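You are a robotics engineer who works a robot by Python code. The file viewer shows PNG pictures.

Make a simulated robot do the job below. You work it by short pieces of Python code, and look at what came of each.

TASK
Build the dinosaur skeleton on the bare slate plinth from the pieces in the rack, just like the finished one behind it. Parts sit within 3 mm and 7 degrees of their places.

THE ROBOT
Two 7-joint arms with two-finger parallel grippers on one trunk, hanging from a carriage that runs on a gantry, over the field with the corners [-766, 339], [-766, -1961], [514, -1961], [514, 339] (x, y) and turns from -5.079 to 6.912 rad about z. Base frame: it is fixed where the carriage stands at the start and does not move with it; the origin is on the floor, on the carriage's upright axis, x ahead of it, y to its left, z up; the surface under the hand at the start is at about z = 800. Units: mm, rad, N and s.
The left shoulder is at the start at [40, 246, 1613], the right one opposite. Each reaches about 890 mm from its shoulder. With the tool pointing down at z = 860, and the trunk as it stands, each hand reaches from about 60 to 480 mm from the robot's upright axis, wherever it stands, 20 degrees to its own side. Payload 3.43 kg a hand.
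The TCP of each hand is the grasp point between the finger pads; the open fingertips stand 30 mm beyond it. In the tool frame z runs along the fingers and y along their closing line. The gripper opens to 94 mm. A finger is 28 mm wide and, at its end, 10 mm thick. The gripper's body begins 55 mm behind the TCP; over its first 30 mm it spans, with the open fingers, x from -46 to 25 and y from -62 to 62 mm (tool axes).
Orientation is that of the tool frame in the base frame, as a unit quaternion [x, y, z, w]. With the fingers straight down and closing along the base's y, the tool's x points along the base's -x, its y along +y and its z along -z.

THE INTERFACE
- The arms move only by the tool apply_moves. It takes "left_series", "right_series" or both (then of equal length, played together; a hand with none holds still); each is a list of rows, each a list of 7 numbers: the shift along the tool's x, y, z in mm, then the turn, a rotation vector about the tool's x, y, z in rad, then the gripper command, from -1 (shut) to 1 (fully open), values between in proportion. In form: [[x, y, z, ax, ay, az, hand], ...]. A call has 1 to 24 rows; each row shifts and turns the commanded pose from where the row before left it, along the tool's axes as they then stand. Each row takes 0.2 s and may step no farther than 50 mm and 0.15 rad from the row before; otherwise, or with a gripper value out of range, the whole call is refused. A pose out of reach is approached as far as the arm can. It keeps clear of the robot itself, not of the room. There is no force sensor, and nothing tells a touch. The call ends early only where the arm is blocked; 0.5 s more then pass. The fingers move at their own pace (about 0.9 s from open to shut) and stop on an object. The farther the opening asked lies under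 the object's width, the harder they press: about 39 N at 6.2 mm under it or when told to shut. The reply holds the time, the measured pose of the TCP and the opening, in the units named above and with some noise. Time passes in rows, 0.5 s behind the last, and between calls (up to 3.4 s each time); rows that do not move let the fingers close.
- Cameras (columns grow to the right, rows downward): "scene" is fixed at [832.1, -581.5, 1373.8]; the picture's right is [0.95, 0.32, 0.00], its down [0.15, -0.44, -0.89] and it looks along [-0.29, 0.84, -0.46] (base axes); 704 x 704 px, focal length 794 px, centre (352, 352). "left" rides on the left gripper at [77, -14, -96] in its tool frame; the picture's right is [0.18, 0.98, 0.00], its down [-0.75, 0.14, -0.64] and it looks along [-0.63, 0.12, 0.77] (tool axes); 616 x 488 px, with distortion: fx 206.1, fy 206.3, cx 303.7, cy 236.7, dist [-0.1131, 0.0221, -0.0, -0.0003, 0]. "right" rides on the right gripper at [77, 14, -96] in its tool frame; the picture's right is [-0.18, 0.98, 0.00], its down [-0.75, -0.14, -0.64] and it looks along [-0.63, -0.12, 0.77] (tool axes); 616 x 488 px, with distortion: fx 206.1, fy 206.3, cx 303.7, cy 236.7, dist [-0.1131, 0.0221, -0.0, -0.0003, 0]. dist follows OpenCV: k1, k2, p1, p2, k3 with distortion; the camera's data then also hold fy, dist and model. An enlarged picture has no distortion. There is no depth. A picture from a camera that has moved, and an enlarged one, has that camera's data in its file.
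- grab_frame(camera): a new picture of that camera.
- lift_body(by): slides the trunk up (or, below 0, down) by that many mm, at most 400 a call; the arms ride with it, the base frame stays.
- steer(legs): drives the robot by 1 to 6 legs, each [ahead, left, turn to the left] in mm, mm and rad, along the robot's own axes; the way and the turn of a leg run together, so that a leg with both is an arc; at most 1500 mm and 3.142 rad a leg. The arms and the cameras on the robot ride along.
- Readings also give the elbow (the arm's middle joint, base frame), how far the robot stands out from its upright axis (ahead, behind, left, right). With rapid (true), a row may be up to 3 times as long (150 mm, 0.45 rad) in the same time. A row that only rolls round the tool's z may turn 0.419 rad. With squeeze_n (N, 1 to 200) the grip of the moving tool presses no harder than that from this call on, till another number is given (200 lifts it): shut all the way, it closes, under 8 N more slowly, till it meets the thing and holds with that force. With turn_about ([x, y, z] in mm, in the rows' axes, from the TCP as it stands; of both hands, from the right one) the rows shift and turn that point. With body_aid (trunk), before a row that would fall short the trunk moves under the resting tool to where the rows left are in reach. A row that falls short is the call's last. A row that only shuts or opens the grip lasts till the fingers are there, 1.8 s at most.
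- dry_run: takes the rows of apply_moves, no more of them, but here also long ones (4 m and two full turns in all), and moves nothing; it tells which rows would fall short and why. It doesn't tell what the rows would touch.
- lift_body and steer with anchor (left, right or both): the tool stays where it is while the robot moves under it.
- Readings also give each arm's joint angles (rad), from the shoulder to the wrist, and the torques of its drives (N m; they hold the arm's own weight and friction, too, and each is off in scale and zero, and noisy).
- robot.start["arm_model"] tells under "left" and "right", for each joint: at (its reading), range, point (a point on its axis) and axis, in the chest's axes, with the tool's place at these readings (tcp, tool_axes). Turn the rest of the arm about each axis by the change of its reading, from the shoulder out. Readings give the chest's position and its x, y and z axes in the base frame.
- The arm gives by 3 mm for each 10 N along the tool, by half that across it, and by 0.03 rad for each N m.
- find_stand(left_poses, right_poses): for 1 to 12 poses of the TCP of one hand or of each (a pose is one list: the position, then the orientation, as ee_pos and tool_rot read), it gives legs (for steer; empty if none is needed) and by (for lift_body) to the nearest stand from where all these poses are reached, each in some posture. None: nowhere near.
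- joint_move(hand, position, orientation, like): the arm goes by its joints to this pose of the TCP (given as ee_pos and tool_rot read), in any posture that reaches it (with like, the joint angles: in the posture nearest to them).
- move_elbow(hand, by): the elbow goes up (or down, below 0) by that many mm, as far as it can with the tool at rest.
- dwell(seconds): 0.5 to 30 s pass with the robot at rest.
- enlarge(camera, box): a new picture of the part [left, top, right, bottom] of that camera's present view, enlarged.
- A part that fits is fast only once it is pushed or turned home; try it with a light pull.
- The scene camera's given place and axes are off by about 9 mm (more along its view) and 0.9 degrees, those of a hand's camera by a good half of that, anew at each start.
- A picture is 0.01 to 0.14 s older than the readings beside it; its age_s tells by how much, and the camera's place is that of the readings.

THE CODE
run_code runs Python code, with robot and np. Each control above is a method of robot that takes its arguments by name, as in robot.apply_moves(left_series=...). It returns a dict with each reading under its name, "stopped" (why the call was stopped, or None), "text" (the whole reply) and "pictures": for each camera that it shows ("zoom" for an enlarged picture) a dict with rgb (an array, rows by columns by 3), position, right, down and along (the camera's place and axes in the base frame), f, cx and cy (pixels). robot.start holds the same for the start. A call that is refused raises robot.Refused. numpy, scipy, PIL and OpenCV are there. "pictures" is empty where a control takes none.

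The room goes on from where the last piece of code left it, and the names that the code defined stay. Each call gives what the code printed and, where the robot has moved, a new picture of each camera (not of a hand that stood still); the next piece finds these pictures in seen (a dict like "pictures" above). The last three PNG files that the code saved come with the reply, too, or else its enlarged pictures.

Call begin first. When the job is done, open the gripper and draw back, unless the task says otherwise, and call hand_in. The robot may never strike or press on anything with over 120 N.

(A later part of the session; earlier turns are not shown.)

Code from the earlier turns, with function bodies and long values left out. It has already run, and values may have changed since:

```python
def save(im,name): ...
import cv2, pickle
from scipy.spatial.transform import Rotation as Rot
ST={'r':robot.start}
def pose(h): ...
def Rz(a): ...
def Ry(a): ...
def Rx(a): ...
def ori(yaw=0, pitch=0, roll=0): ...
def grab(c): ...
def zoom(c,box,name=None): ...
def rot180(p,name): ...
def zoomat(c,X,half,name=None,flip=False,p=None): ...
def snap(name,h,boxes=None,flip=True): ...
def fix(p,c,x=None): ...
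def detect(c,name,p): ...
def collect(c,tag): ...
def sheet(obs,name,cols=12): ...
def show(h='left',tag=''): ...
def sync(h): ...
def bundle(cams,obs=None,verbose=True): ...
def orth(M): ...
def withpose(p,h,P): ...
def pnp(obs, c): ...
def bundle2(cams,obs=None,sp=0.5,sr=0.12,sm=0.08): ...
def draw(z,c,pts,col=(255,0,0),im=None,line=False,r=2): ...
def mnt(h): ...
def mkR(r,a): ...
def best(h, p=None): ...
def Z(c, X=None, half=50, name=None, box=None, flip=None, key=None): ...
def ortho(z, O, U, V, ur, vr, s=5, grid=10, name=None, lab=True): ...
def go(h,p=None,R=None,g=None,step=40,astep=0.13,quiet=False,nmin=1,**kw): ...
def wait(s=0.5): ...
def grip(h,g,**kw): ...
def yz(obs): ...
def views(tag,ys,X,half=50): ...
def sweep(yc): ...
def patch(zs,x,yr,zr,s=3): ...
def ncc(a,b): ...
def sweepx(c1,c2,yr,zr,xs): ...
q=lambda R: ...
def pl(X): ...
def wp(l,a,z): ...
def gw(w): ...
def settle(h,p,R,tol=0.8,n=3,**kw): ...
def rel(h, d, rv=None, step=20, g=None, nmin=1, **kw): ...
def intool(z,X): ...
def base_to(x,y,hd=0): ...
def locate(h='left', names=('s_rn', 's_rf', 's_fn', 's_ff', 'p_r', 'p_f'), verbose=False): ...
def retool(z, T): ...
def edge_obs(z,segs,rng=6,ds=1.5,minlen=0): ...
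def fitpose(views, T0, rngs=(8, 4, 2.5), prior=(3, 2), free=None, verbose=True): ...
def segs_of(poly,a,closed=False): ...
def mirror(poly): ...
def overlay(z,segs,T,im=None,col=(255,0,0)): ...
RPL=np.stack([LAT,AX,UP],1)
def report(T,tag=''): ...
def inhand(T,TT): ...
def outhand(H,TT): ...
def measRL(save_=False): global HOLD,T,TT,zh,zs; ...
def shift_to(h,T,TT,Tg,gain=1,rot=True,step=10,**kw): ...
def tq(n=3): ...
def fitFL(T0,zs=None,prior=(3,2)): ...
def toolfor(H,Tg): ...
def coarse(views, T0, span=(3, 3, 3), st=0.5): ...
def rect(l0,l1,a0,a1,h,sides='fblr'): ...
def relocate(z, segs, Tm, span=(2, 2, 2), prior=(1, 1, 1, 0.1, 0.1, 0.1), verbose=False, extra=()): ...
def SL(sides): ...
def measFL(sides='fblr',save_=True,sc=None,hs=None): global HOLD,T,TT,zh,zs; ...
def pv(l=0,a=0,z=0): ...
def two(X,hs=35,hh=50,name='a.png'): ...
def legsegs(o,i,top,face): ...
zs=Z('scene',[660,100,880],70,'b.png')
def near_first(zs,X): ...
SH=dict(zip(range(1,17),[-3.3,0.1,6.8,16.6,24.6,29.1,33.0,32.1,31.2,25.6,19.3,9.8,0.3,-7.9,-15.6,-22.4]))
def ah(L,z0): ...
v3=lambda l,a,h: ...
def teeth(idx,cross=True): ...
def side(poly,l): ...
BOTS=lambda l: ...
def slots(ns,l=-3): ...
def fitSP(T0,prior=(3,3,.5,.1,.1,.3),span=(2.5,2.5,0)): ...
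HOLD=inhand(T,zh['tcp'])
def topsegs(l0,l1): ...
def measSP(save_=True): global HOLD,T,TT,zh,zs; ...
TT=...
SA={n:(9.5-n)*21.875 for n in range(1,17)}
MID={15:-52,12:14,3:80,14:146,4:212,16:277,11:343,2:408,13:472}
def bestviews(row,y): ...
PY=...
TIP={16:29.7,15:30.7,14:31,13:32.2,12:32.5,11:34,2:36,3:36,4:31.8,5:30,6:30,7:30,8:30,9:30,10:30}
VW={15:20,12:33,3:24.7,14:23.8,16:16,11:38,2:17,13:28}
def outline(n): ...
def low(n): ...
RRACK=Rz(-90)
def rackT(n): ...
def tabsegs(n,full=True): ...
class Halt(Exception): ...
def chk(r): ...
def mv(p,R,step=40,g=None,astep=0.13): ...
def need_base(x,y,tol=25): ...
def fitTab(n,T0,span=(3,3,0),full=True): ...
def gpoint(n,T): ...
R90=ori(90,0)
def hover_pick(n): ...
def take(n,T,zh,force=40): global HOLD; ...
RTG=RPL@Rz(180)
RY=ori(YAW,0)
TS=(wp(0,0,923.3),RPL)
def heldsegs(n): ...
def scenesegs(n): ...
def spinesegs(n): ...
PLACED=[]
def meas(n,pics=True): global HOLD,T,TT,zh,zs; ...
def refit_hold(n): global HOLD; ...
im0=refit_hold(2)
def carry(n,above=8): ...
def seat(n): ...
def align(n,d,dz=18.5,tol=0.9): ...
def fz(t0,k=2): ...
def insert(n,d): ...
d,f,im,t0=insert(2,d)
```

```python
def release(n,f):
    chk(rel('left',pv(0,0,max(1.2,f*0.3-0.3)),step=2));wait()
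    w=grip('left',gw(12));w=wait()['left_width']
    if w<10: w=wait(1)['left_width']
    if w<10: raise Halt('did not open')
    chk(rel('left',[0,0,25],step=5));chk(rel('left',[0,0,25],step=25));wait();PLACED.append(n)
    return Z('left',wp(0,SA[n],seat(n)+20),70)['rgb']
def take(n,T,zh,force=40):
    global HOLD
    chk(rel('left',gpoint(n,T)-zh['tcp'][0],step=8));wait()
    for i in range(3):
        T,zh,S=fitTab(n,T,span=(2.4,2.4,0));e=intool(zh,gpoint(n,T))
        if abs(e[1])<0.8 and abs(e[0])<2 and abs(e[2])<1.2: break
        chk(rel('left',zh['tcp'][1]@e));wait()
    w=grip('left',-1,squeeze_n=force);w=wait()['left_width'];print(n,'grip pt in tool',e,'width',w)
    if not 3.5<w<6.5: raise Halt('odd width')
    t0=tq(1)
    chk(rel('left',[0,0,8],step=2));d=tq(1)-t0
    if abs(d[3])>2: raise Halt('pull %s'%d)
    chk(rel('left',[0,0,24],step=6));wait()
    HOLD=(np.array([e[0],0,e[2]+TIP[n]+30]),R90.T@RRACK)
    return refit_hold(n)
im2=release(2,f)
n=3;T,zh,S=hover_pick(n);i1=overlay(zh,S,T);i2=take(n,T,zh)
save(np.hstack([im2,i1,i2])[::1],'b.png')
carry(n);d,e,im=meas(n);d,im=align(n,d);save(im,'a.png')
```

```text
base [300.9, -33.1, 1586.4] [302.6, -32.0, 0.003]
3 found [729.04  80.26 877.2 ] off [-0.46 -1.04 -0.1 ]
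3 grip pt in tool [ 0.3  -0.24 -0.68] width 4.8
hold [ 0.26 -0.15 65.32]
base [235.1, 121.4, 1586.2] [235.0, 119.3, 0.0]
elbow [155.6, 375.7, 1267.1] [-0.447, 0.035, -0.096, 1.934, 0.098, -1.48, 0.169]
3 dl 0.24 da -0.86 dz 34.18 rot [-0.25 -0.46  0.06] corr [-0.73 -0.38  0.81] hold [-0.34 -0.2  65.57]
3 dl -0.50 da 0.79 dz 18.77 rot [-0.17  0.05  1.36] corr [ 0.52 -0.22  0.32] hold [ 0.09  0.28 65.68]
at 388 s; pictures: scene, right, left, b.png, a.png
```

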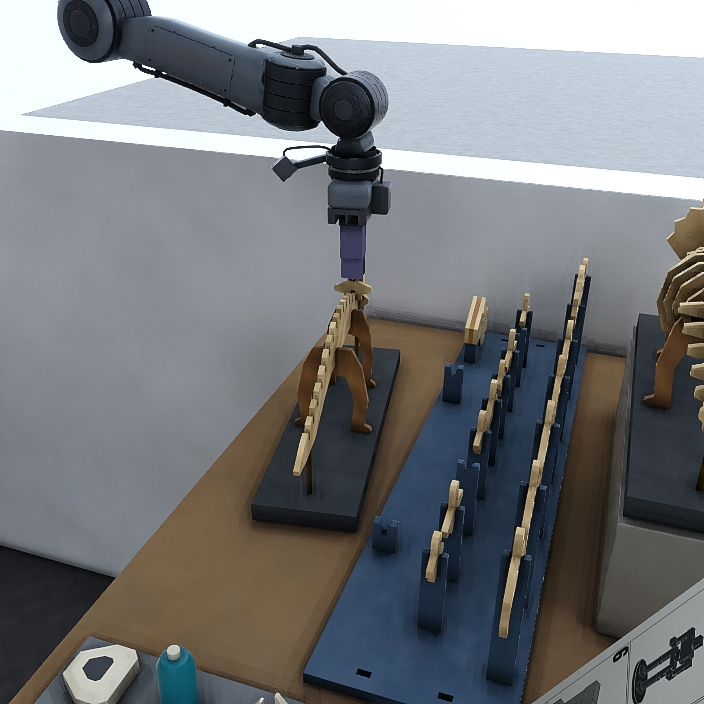

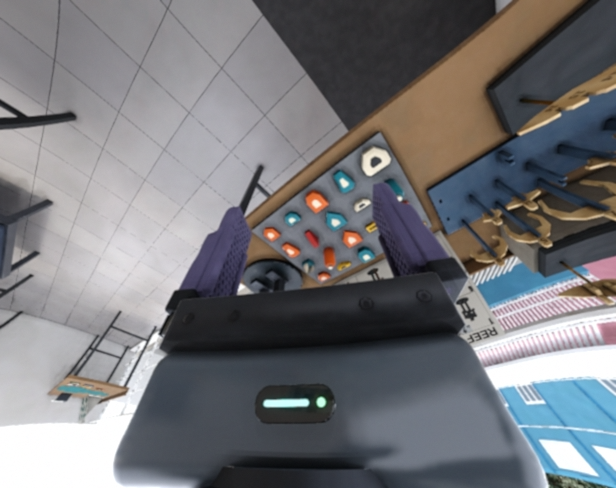

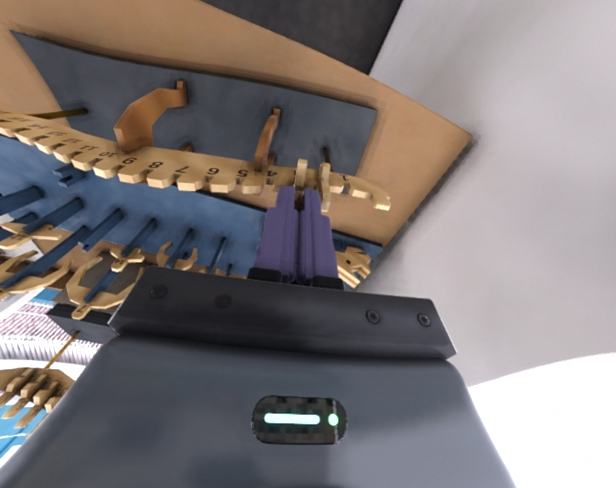

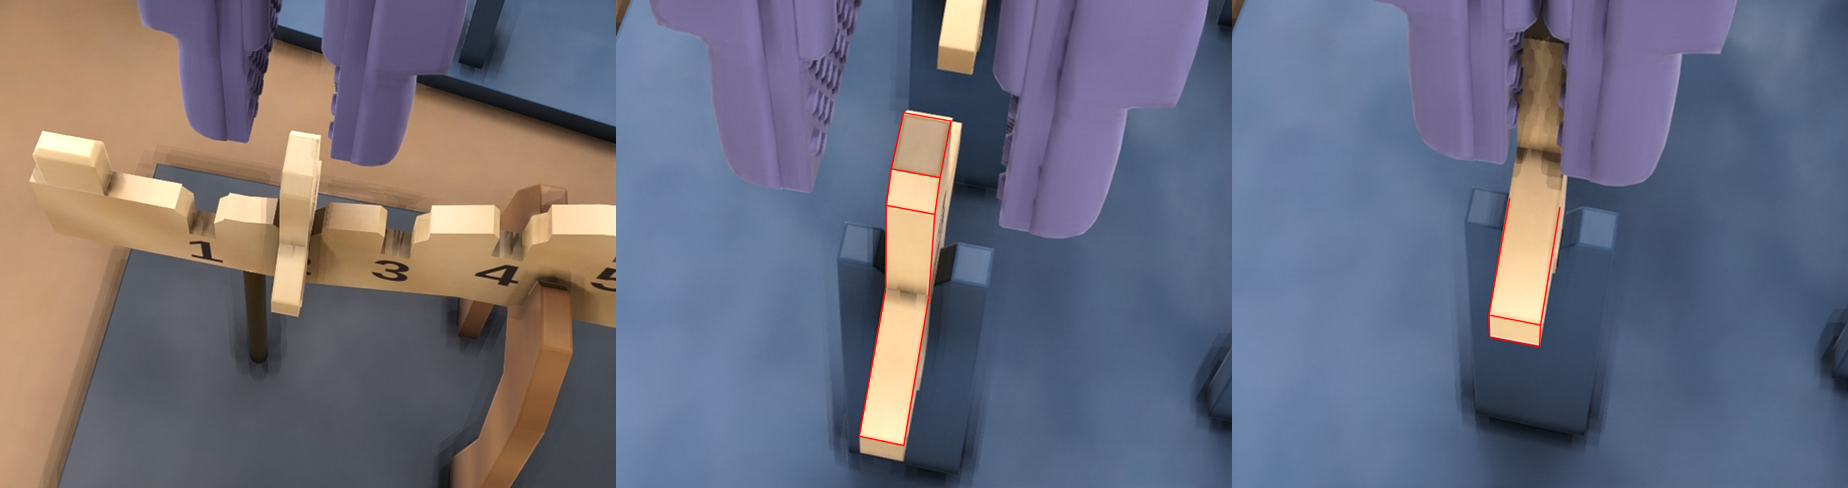

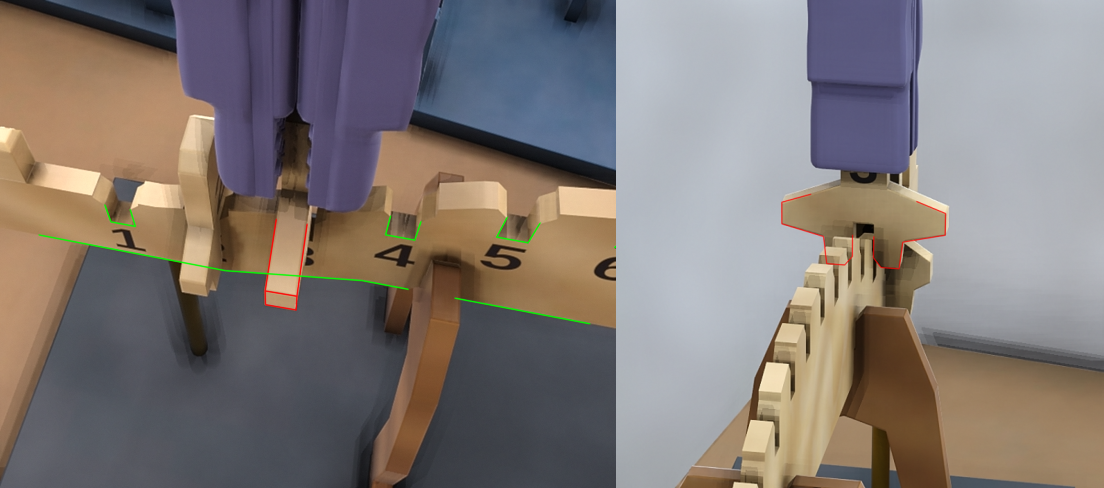

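```python
def meas(n,pics=True):
    global TT,T,zs,zh,HOLD
    zh=Z('left',wp(-8,SA[n],923.3+SH[n]+3),80);S=spinesegs(n)
    B=zh['tcp'];TT=relocate(zh,S,TS,span=(0,2,2),prior=(.5,1,1,.1,.1,.1));zh=retool(zh,TT)
    T=outhand(HOLD,TT);zs=Z('scene',T[0]+[0,0,5 if n in VW else -5],55)
    V=[(zs,scenesegs(n)),(zh,heldsegs(n))]
    T=fitpose(V,coarse(V[:1],T,(2,0,2),.4),rngs=(4,2.5),prior=(2,.3,2,.03,1,.03),verbose=False)
    p=pl(T[0]);e=np.degrees(Rot.from_matrix(T[1]@RTG.T).as_rotvec())@RPL
    print(n,'dl %.2f da %.2f dz %.2f'%(p[0],p[1]-SA[n],p[2]-seat(n)),'rot',e,'corr',(TT[0]-B[0])@RPL,'hold',inhand(T,TT)[0])
    im=np.hstack([overlay(zh,S,TS,overlay(zh,heldsegs(n),T),(0,255,0)),cv2.resize(overlay(zs,scenesegs(n),T),(488,488),interpolation=cv2.INTER_AREA)])
    return np.array([p[0],p[1]-SA[n],p[2]-seat(n)]),e,im
def insert(n,d):
    t0=tq(2);z=d[2]
    chk(rel('left',pv(-.7*d[0],-.7*d[1],8-z),step=2));f=fz(t0);print('mid force %.1f'%f)
    if f>4: d,e,im=meas(n);save(im,'a.png');raise Halt('stuck early')
    chk(rel('left',pv(0,0,-8),step=2));f=fz(t0);down=0
    while f<7 and down<8:
        chk(rel('left',pv(0,0,-2),step=2));down+=2;f=fz(t0)
    print('pressed',down,'force %.1f'%f)
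    d,e,im=meas(n)
    if abs(d[2])>1.5: save(im,'a.png');raise Halt('not at depth')
    return d,f,im,t0
def half(im,k=.6): return cv2.resize(im,None,fx=k,fy=k,interpolation=cv2.INTER_AREA)
def finish(n,d):
    d,f,im,t0=insert(n,d);i2=release(n,f);return half(np.hstack([im,i2]),.7)
def fetch(n):
    T,zh,S=hover_pick(n);i1=overlay(zh,S,T);i2=take(n,T,zh)
    save(half(np.hstack([i1,i2])),'b.png')
    carry(n);d,e,im=meas(n)
    if abs(e[1])>1.2 or abs(e[0])>0.8 or abs(e[2])>0.8:
        Tg=(T[0],RTG);shift_to('left',T,TT,Tg);d,e,im=meas(n)
    d,im=align(n,d);save(im,'a.png');return d
save(finish(3,d),'c.png')
d=fetch(4)
```

```text
mid force -0.1
pressed 6 force 9.9
3 dl 0.66 da -1.11 dz -0.08 rot [-0.25 -0.45 -0.03] corr [-0.1  -1.1   0.22] hold [ 0.19 -0.3  63.9 ]
base [300.3, -21.9, 1586.4] [296.1, -20.7, 0.004]
4 found [728.93 211.84 877.28] off [-0.57 -0.26 -0.02]
4 grip pt in tool [ 0.2   0.56 -0.19] width 4.8
hold [-0.12 -0.16 64.16]
base [235.9, 99.5, 1586.8] [236.6, 98.2, 0.002]
elbow [161.0, 360.0, 1266.5] [-0.436, 0.047, -0.129, 1.95, 0.222, -1.508, 0.08]
4 dl -0.18 da 1.29 dz 33.53 rot [-0.2  -0.45  0.2 ] corr [-0.02  0.07  0.81] hold [-0.3  -0.32 64.71]
4 dl -0.10 da -0.16 dz 17.87 rot [-0.25 -0.47  0.17] corr [-1.15 -1.08  0.84] hold [-0.38 -0.3  64.42]
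at 429 s; pictures: scene, right, left, c.png, b.png, a.png
```

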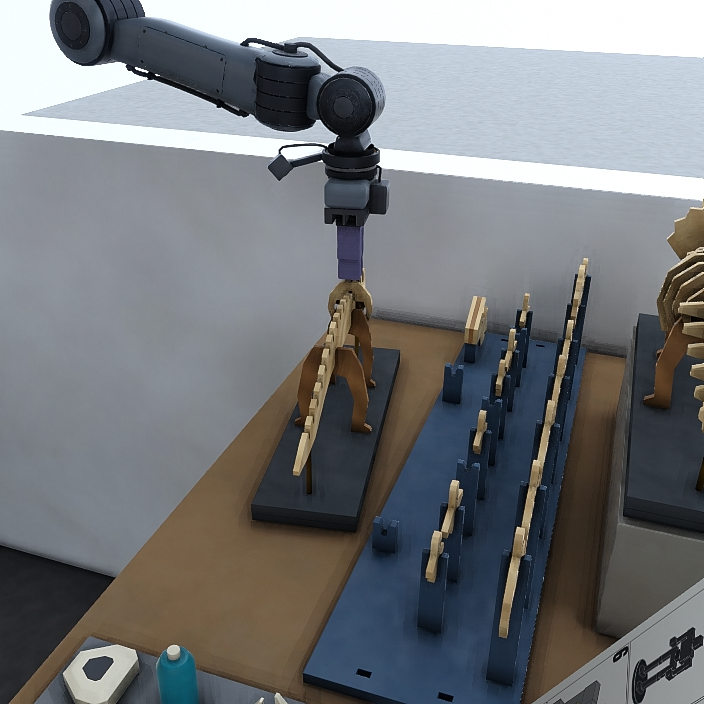

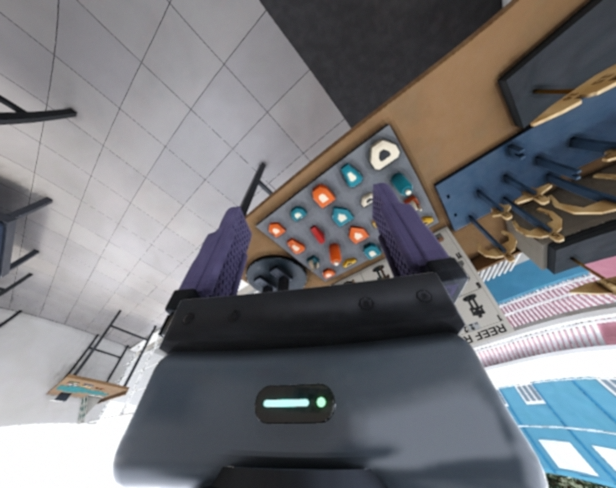

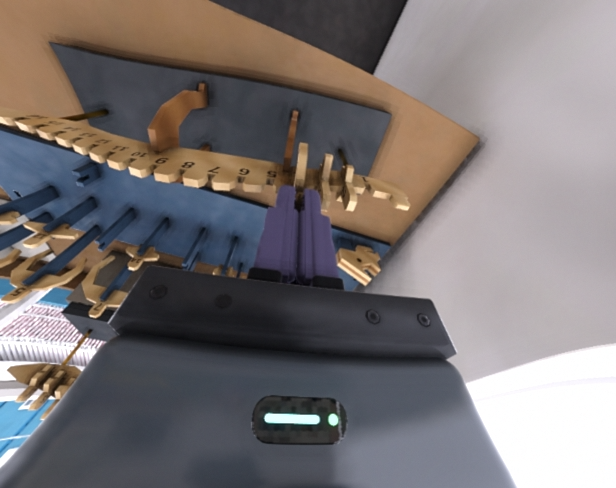

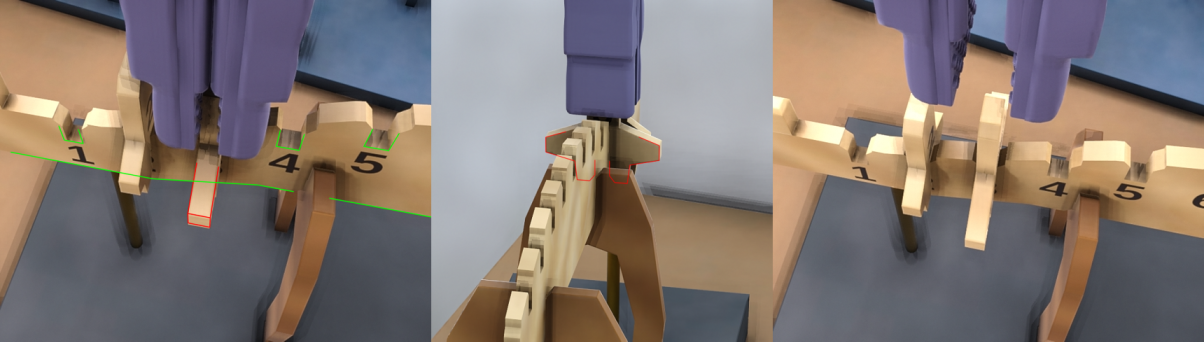

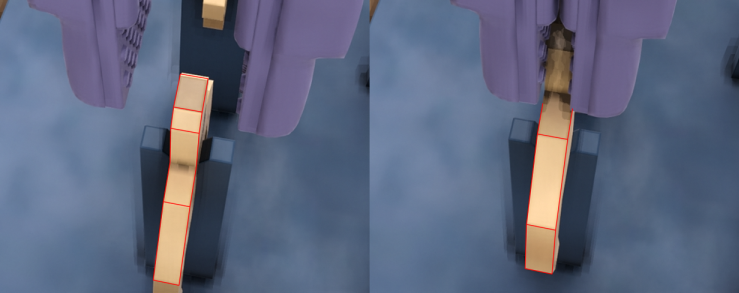

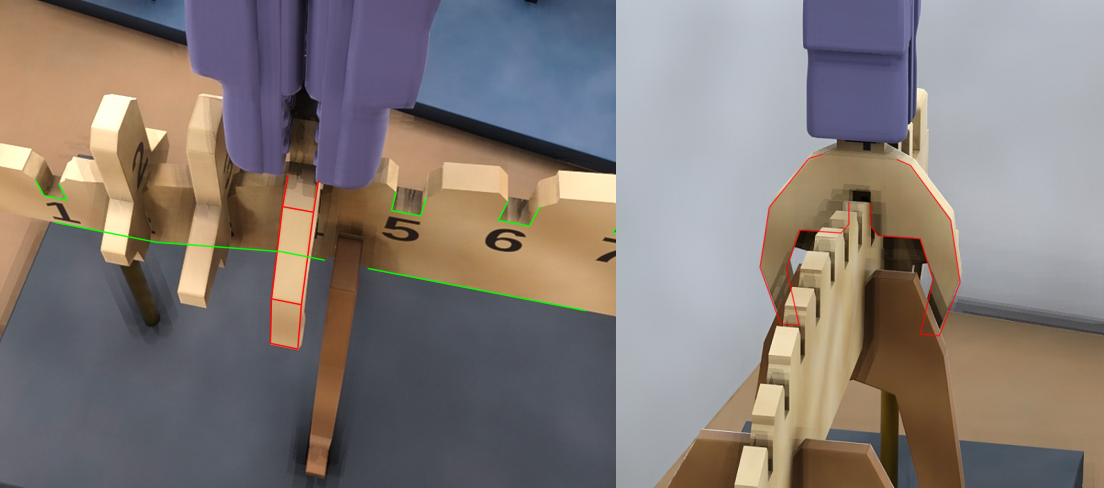

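```python
save(finish(4,d),'c.png')
d=fetch(5)
```

```text
mid force 0.1
pressed 6 force 10.5
4 dl 0.60 da -0.46 dz -0.40 rot [-0.44 -0.66  0.18] corr [-1.09  1.14  0.87] hold [-0.42 -0.29 65.1 ]
base [321.4, -137.9, 1586.1] [322.5, -136.1, 0.001]
5 found [797.89  -3.04 927.3 ] off [-1.41 -1.74  0.  ]
5 grip pt in tool [-0.09  0.4  -0.54] width 4.8
hold [-0.3  -0.19 60.49]
base [235.9, 80.7, 1587.1] [231.3, 79.8, -0.003]
elbow [168.5, 341.4, 1263.8] [-0.41, 0.063, -0.188, 1.944, 0.447, -1.525, -0.079]
5 dl 1.04 da 0.09 dz 32.49 rot [-0.37 -0.36  0.13] corr [-0.46  0.35 -0.01] hold [-1.33 -0.15 61.41]
5 dl -0.54 da 0.01 dz 20.20 rot [-0.24 -0.11  0.17] corr [ 0.04 -0.12  0.39] hold [-1.73 -0.11 62.04]
at 471 s; pictures: scene, right, left, c.png, b.png, a.png
```

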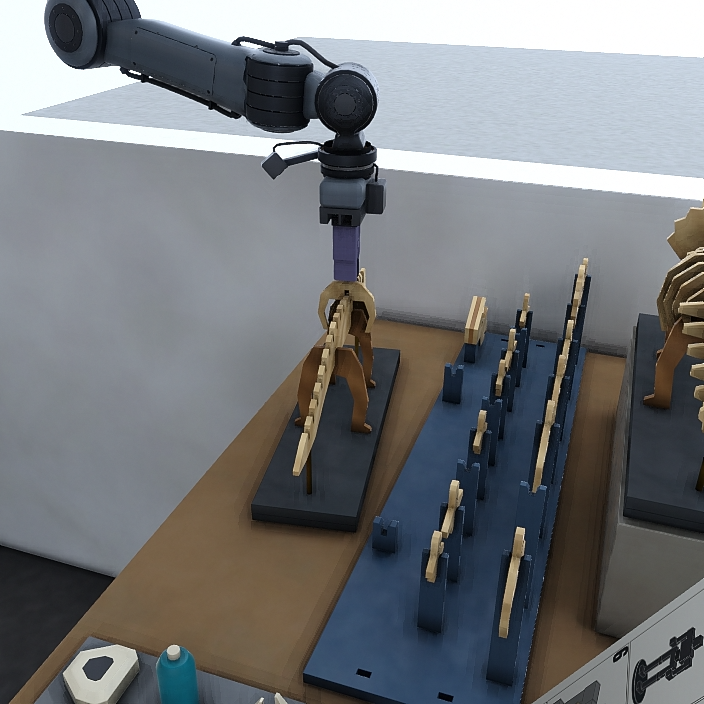

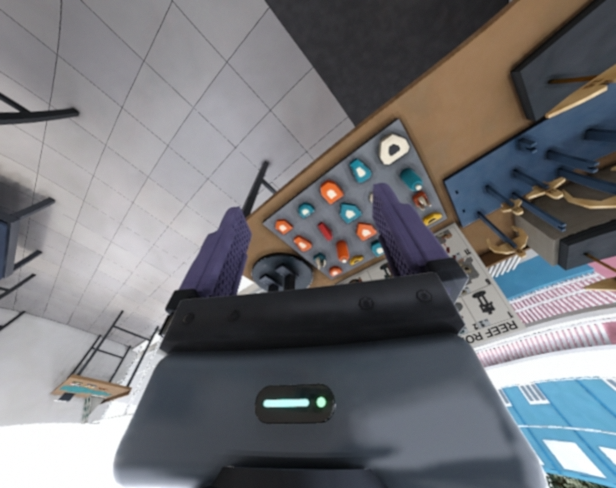

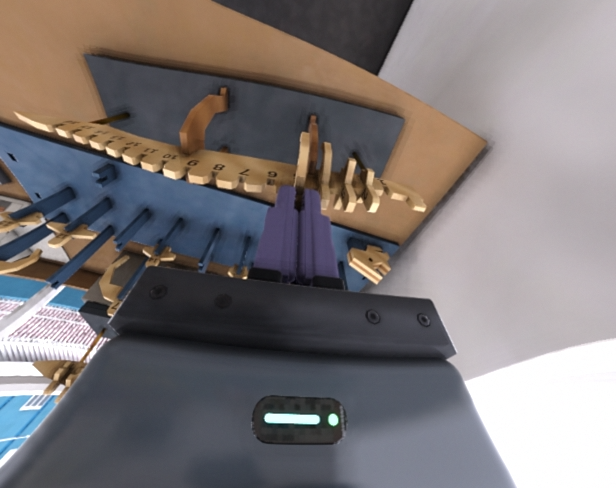

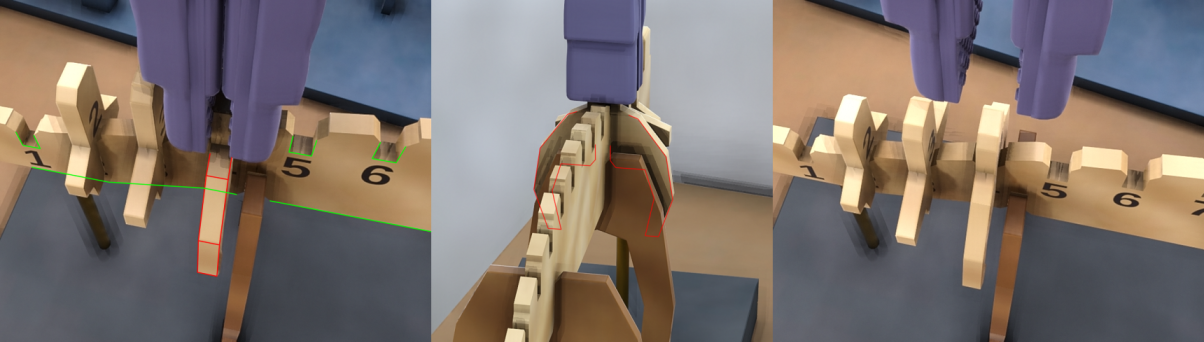

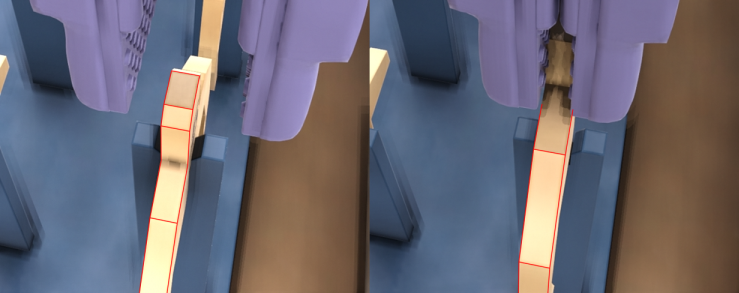

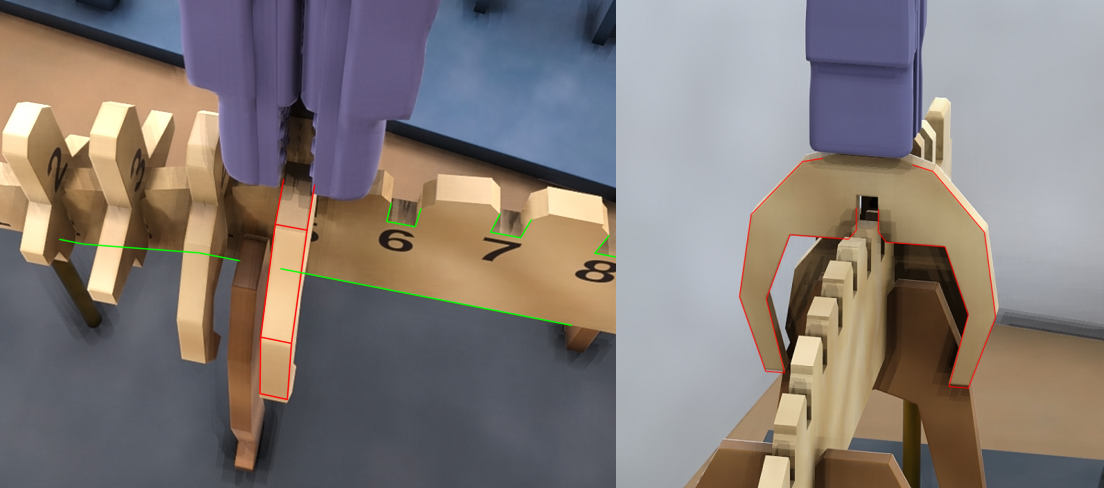

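```python
def rackT(n): return (np.array([729.0,PY[n],877.3]) if n in MID else np.array([798.6,PY[n],926.6])),RRACK
save(finish(5,d),'c.png')
d=fetch(6)
```

```text
mid force 0.4
pressed 6 force 10.6
5 dl 1.06 da -0.19 dz -0.25 rot [-0.38 -0.13  0.25] corr [-0.75  0.54  0.98] hold [-1.59 -0.14 61.26]
base [317.9, -29.9, 1586.2] [317.3, -30.6, -0.007]
6 found [798.57 300.34 926.65] off [-0.03 -2.96  0.05]
6 grip pt in tool [ 0.59 -0.27 -0.61] width 4.5
hold [ 2.63 -0.1  60.39]
base [236.1, 55.4, 1585.4] [232.9, 55.6, -0.006]
elbow [172.1, 317.6, 1264.3] [-0.405, 0.059, -0.148, 1.96, 0.297, -1.55, 0.026]
6 dl -2.14 da -0.69 dz 34.39 rot [-0.13 -0.42 -0.29] corr [ 0.   -0.    0.59] hold [ 5.02 -0.16 61.98]
6 dl 0.50 da -1.30 dz 18.67 rot [-0.16 -0.53 -0.26] corr [-0.91  0.76  0.45] hold [ 5.13 -0.19 61.74]
6 dl -0.63 da -0.51 dz 18.64 rot [-0.1  -0.43 -0.25] corr [-0.09  0.21  0.73] hold [ 5.08 -0.17 61.56]
at 515 s; pictures: scene, right, left, c.png, b.png, a.png
```

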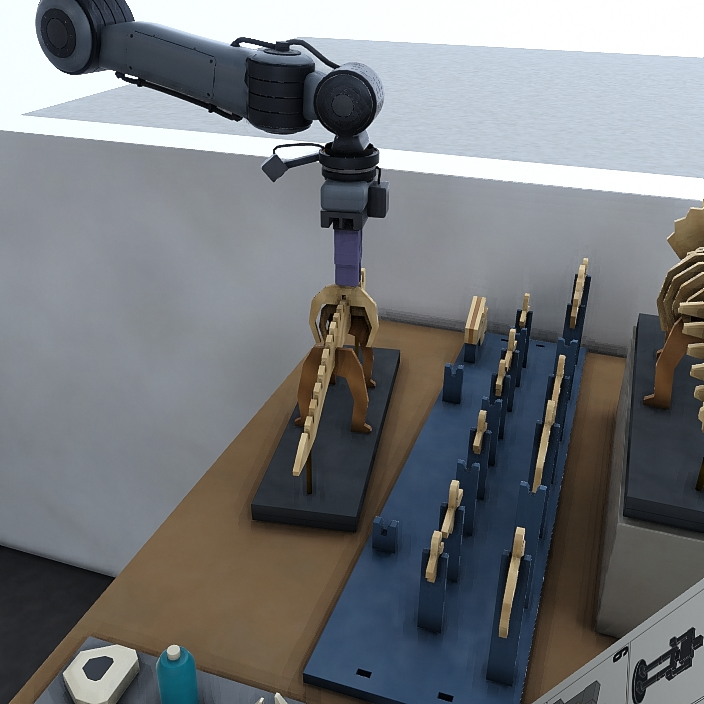

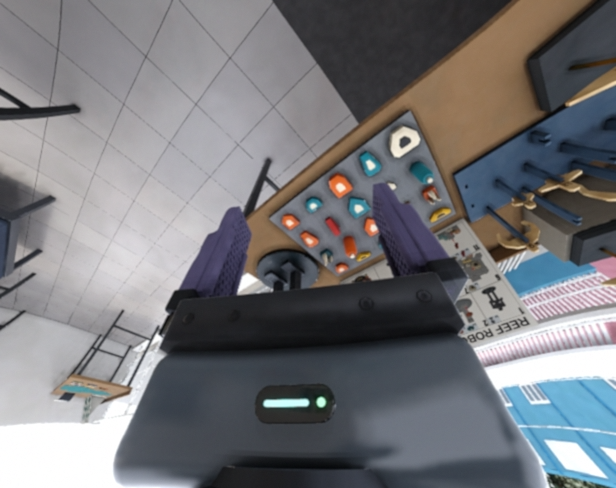

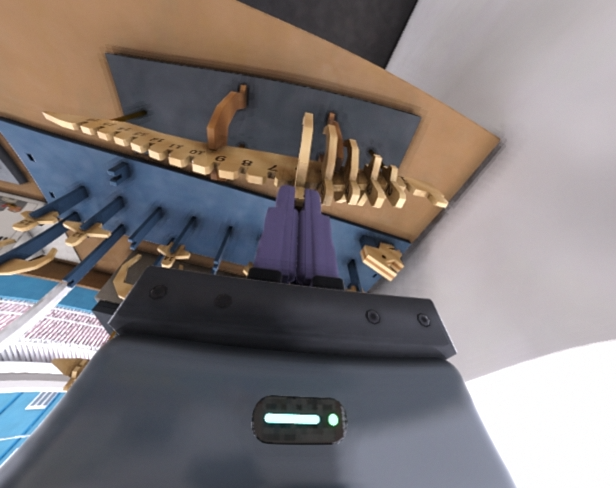

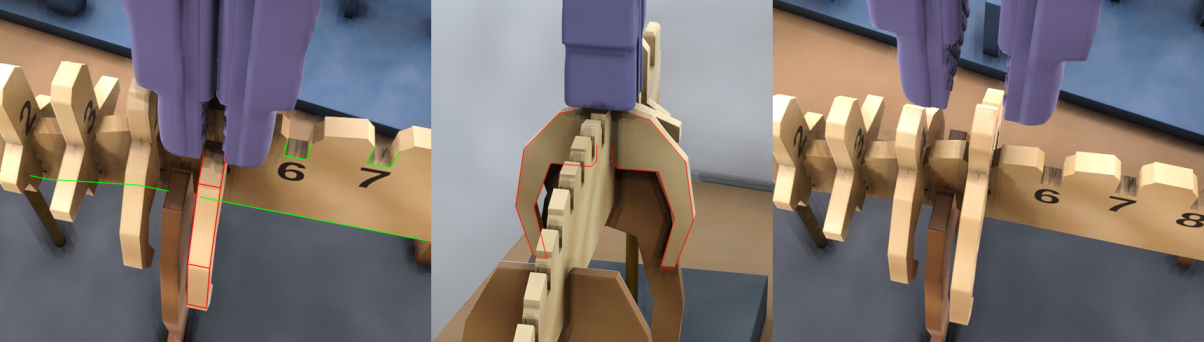

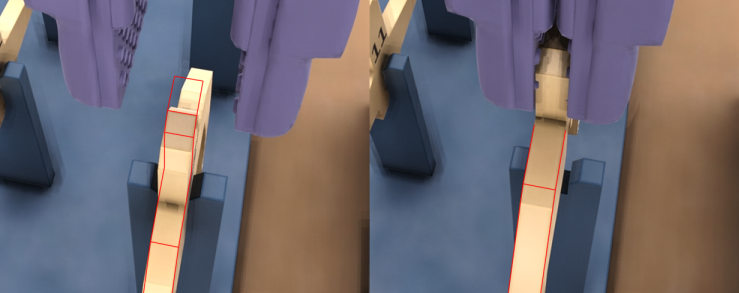

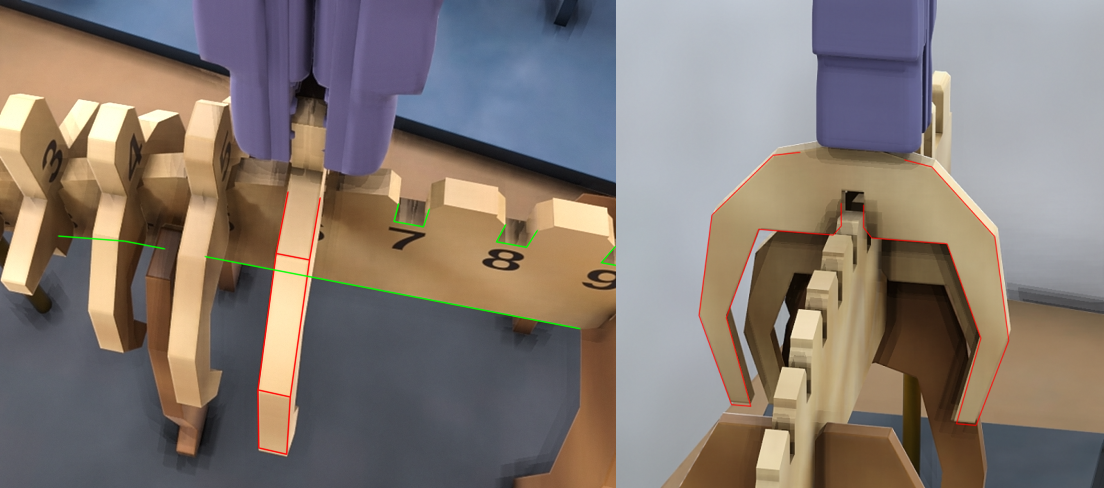

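```python
HOLD=inhand(T,TT)
save(finish(6,d),'c.png')
d=fetch(7)
```

```text
mid force 0.1
pressed 6 force 10.4
6 dl 1.17 da -0.22 dz -0.08 rot [-0.15 -0.24 -0.27] corr [-1.31 -0.66  0.77] hold [ 4.76 -0.18 61.3 ]
base [320.5, -30.4, 1586.5] [323.1, -32.6, -0.009]
7 found [799.   101.74 926.61] off [ 0.4  -0.56  0.01]
7 grip pt in tool [ 0.03  0.23 -0.75] width 4.6
hold [-2.21  0.03 60.25]
base [229.6, 37.5, 1585.5] [231.8, 39.7, -0.002]
elbow [164.7, 297.5, 1263.0] [-0.412, 0.056, -0.14, 1.97, 0.239, -1.55, 0.082]
7 dl -3.16 da 0.21 dz 33.21 rot [-0.15 -0.49  0.4 ] corr [-0.05  0.07  0.55] hold [-0.74  0.02 60.89]
7 dl -0.61 da -0.10 dz 18.50 rot [-0.17 -0.53  0.4 ] corr [-0.63  0.89  0.3 ] hold [-0.64  0.06 60.99]
at 556 s; pictures: scene, right, left, c.png, b.png, a.png
```

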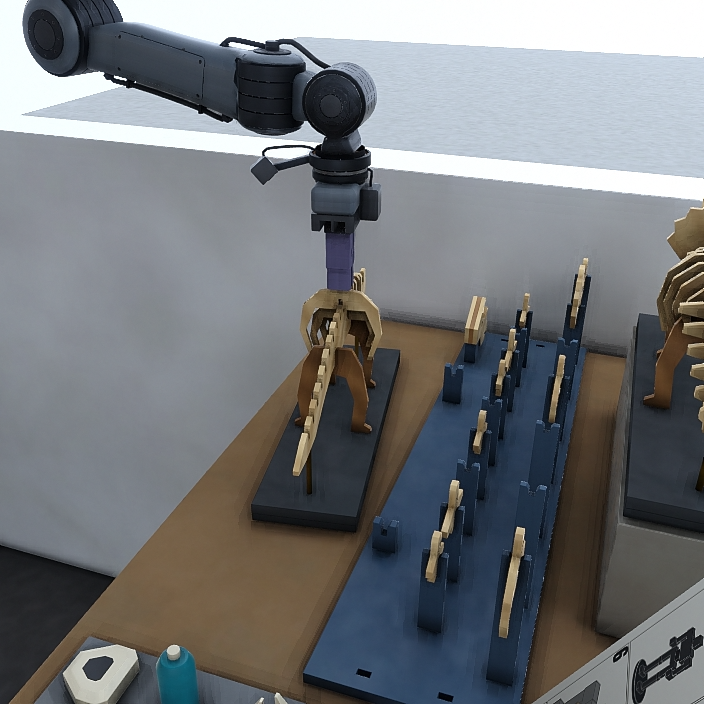

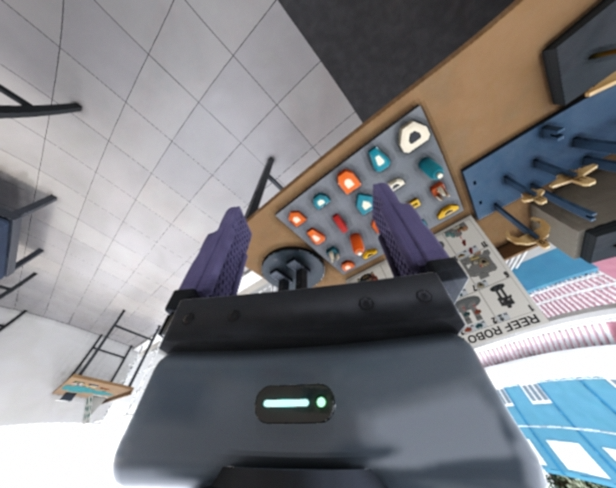

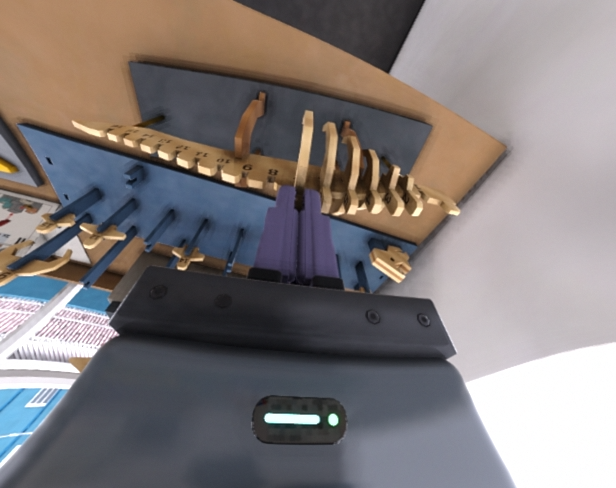

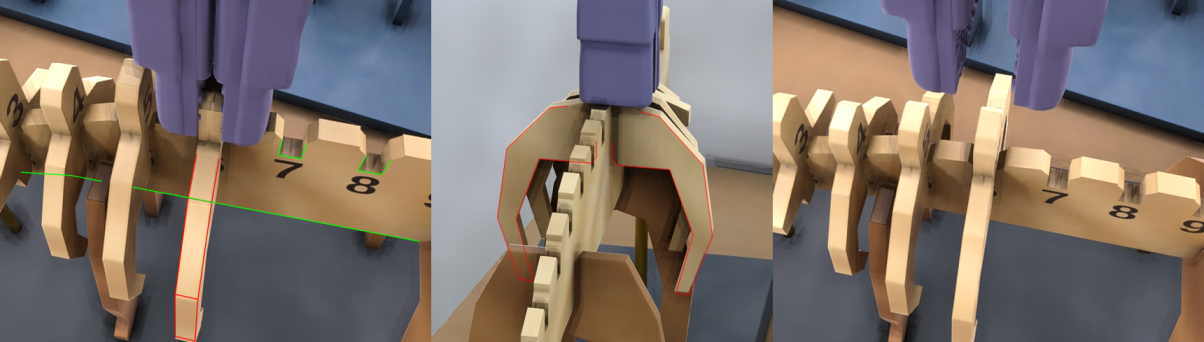

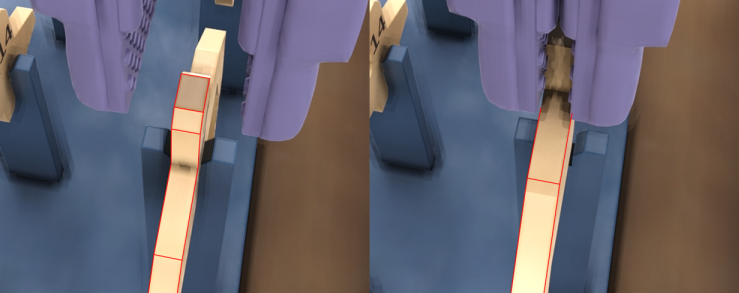

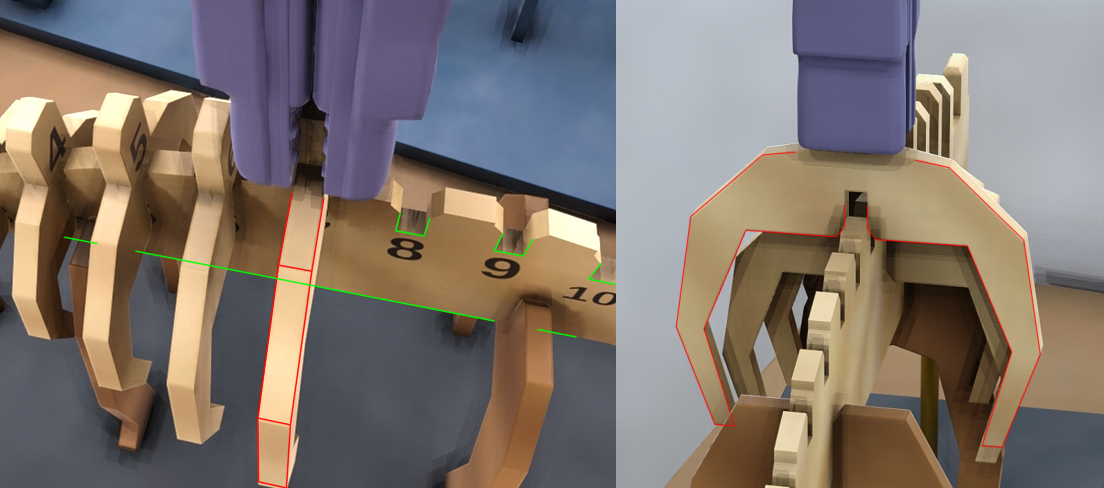

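```python
def refit_hold(n):
    global HOLD
    H=(HOLD[0]*[1,0,1],R90.T@RRACK);B=best('left');T=outhand(H,B);zh=Z('left',T[0]+T[1]@[12,0,15],50);T=outhand(H,zh['tcp']);V=[(zh,heldsegs(n))]
    T=fitpose(V,coarse(V,T,(0,.8,0),0.4),rngs=(3.5,2.5),prior=(.4,.4,.2,.1,.1,.1),verbose=False);HOLD=inhand(T,zh['tcp']);print('hold',HOLD[0]);return overlay(zh,heldsegs(n),T)
save(finish(7,d-[.4,0,0]),'c.png')
d=fetch(8)
```

```text
mid force 0.1
pressed 6 force 9.8
7 dl 1.20 da 0.03 dz -0.71 rot [-0.17 -0.25  0.41] corr [-0.62  0.59 -0.04] hold [-0.92  0.13 60.89]
base [319.7, 90.5, 1585.9] [319.9, 84.2, -0.01]
8 found [798.65 505.12 926.65] off [ 0.05 -0.08  0.05]
8 grip pt in tool [0.6  0.2  0.82] width 4.8
hold [ 0.62  0.12 61.81]
base [235.9, 13.3, 1585.5] [235.3, 17.3, -0.01]
elbow [178.3, 277.4, 1262.7] [-0.394, 0.065, -0.161, 1.965, 0.349, -1.562, -0.005]
8 dl 0.15 da 0.60 dz 34.52 rot [-0.05  0.    0.35] corr [-0.03 -0.25 -0.33] hold [ 0.01  0.01 61.69]
8 dl 0.57 da 0.26 dz 19.04 rot [ 0.1  -0.08  0.38] corr [0.06 0.25 0.94] hold [-0.13  0.11 62.64]
at 596 s; pictures: scene, right, left, c.png, b.png, a.png
```

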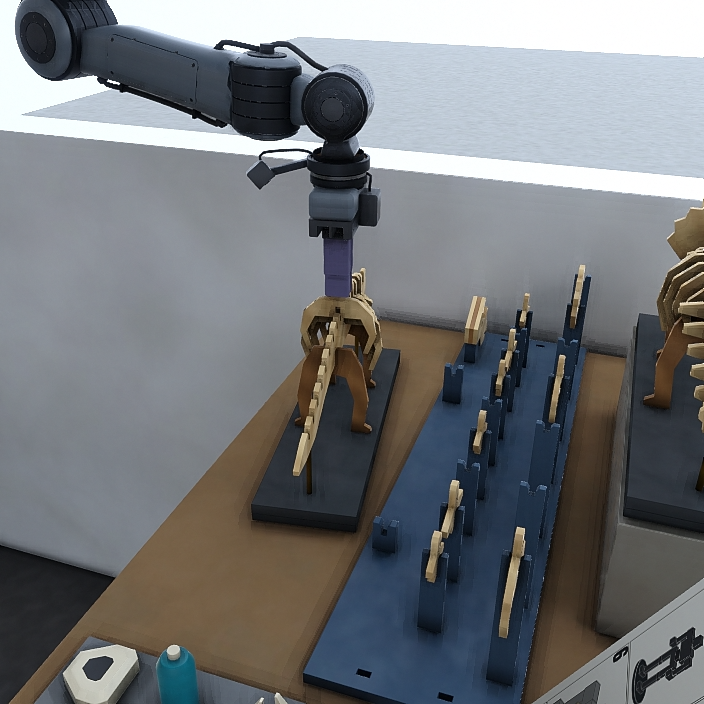

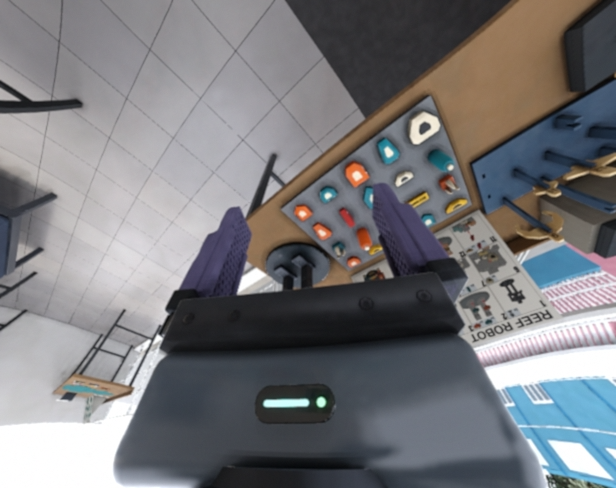

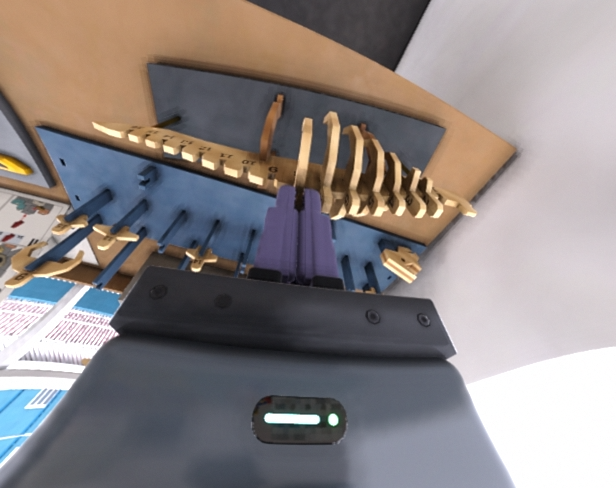

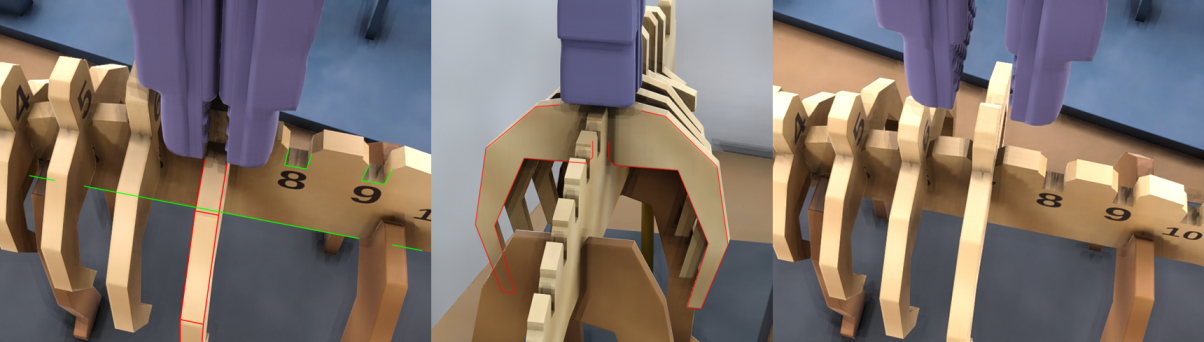

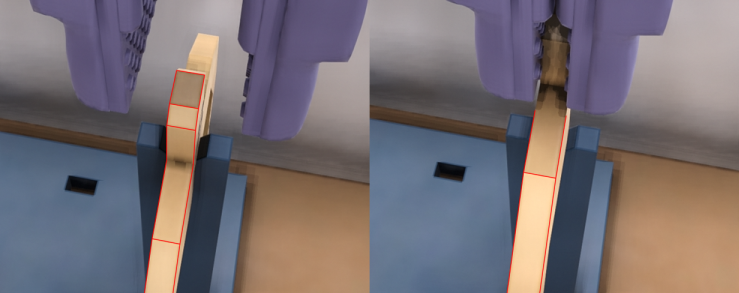

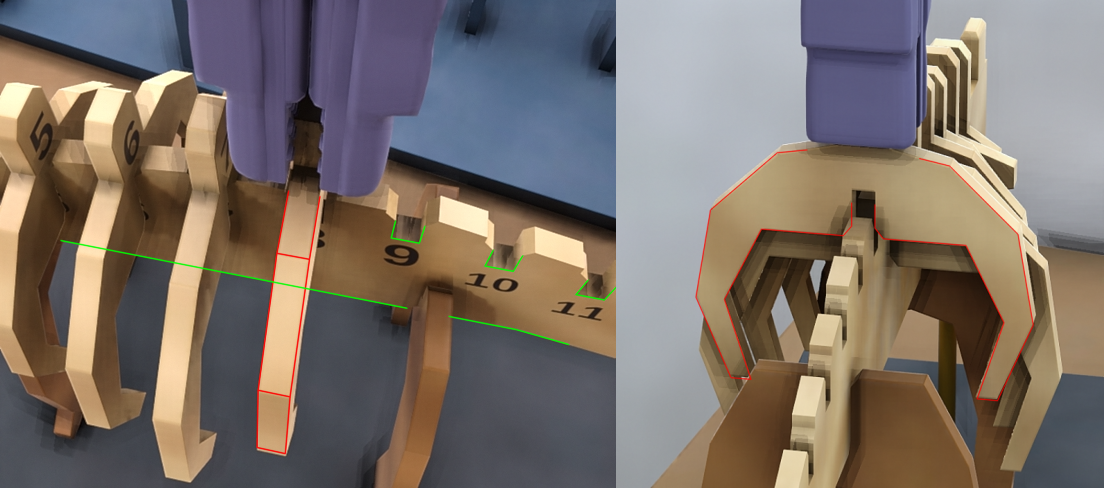

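```python
save(finish(8,d-[.4,0,0]),'c.png')
d=fetch(9)
```

```text
mid force -0.1
pressed 4 force 7.9
8 dl 1.16 da -0.42 dz -0.35 rot [-0.02  0.12  0.31] corr [-0.85  0.55  0.21] hold [-0.03  0.01 61.43]
base [320.5, -139.0, 1586.6] [324.4, -140.2, -0.005]
9 found [798.82 -95.57 927.62] off [ 0.22 -2.27  1.02]
9 grip pt in tool [0.06 0.11 0.59] width 4.4
hold [ 0.02 -0.17 61.58]
base [232.7, -8.0, 1585.3] [232.3, -5.9, -0.008]
elbow [177.0, 240.3, 1261.0] [-0.391, 0.007, -0.021, 1.953, -0.159, -1.56, 0.358]
9 dl 0.35 da -0.03 dz 34.32 rot [-0.63 -0.16  0.31] corr [-0.62  0.02  0.61] hold [-0.63 -0.17 62.19]
9 dl 0.22 da -0.09 dz 19.31 rot [-0.62 -0.11  0.33] corr [0.03 0.14 0.93] hold [-0.87 -0.15 62.55]
at 638 s; pictures: scene, right, left, c.png, b.png, a.png
```

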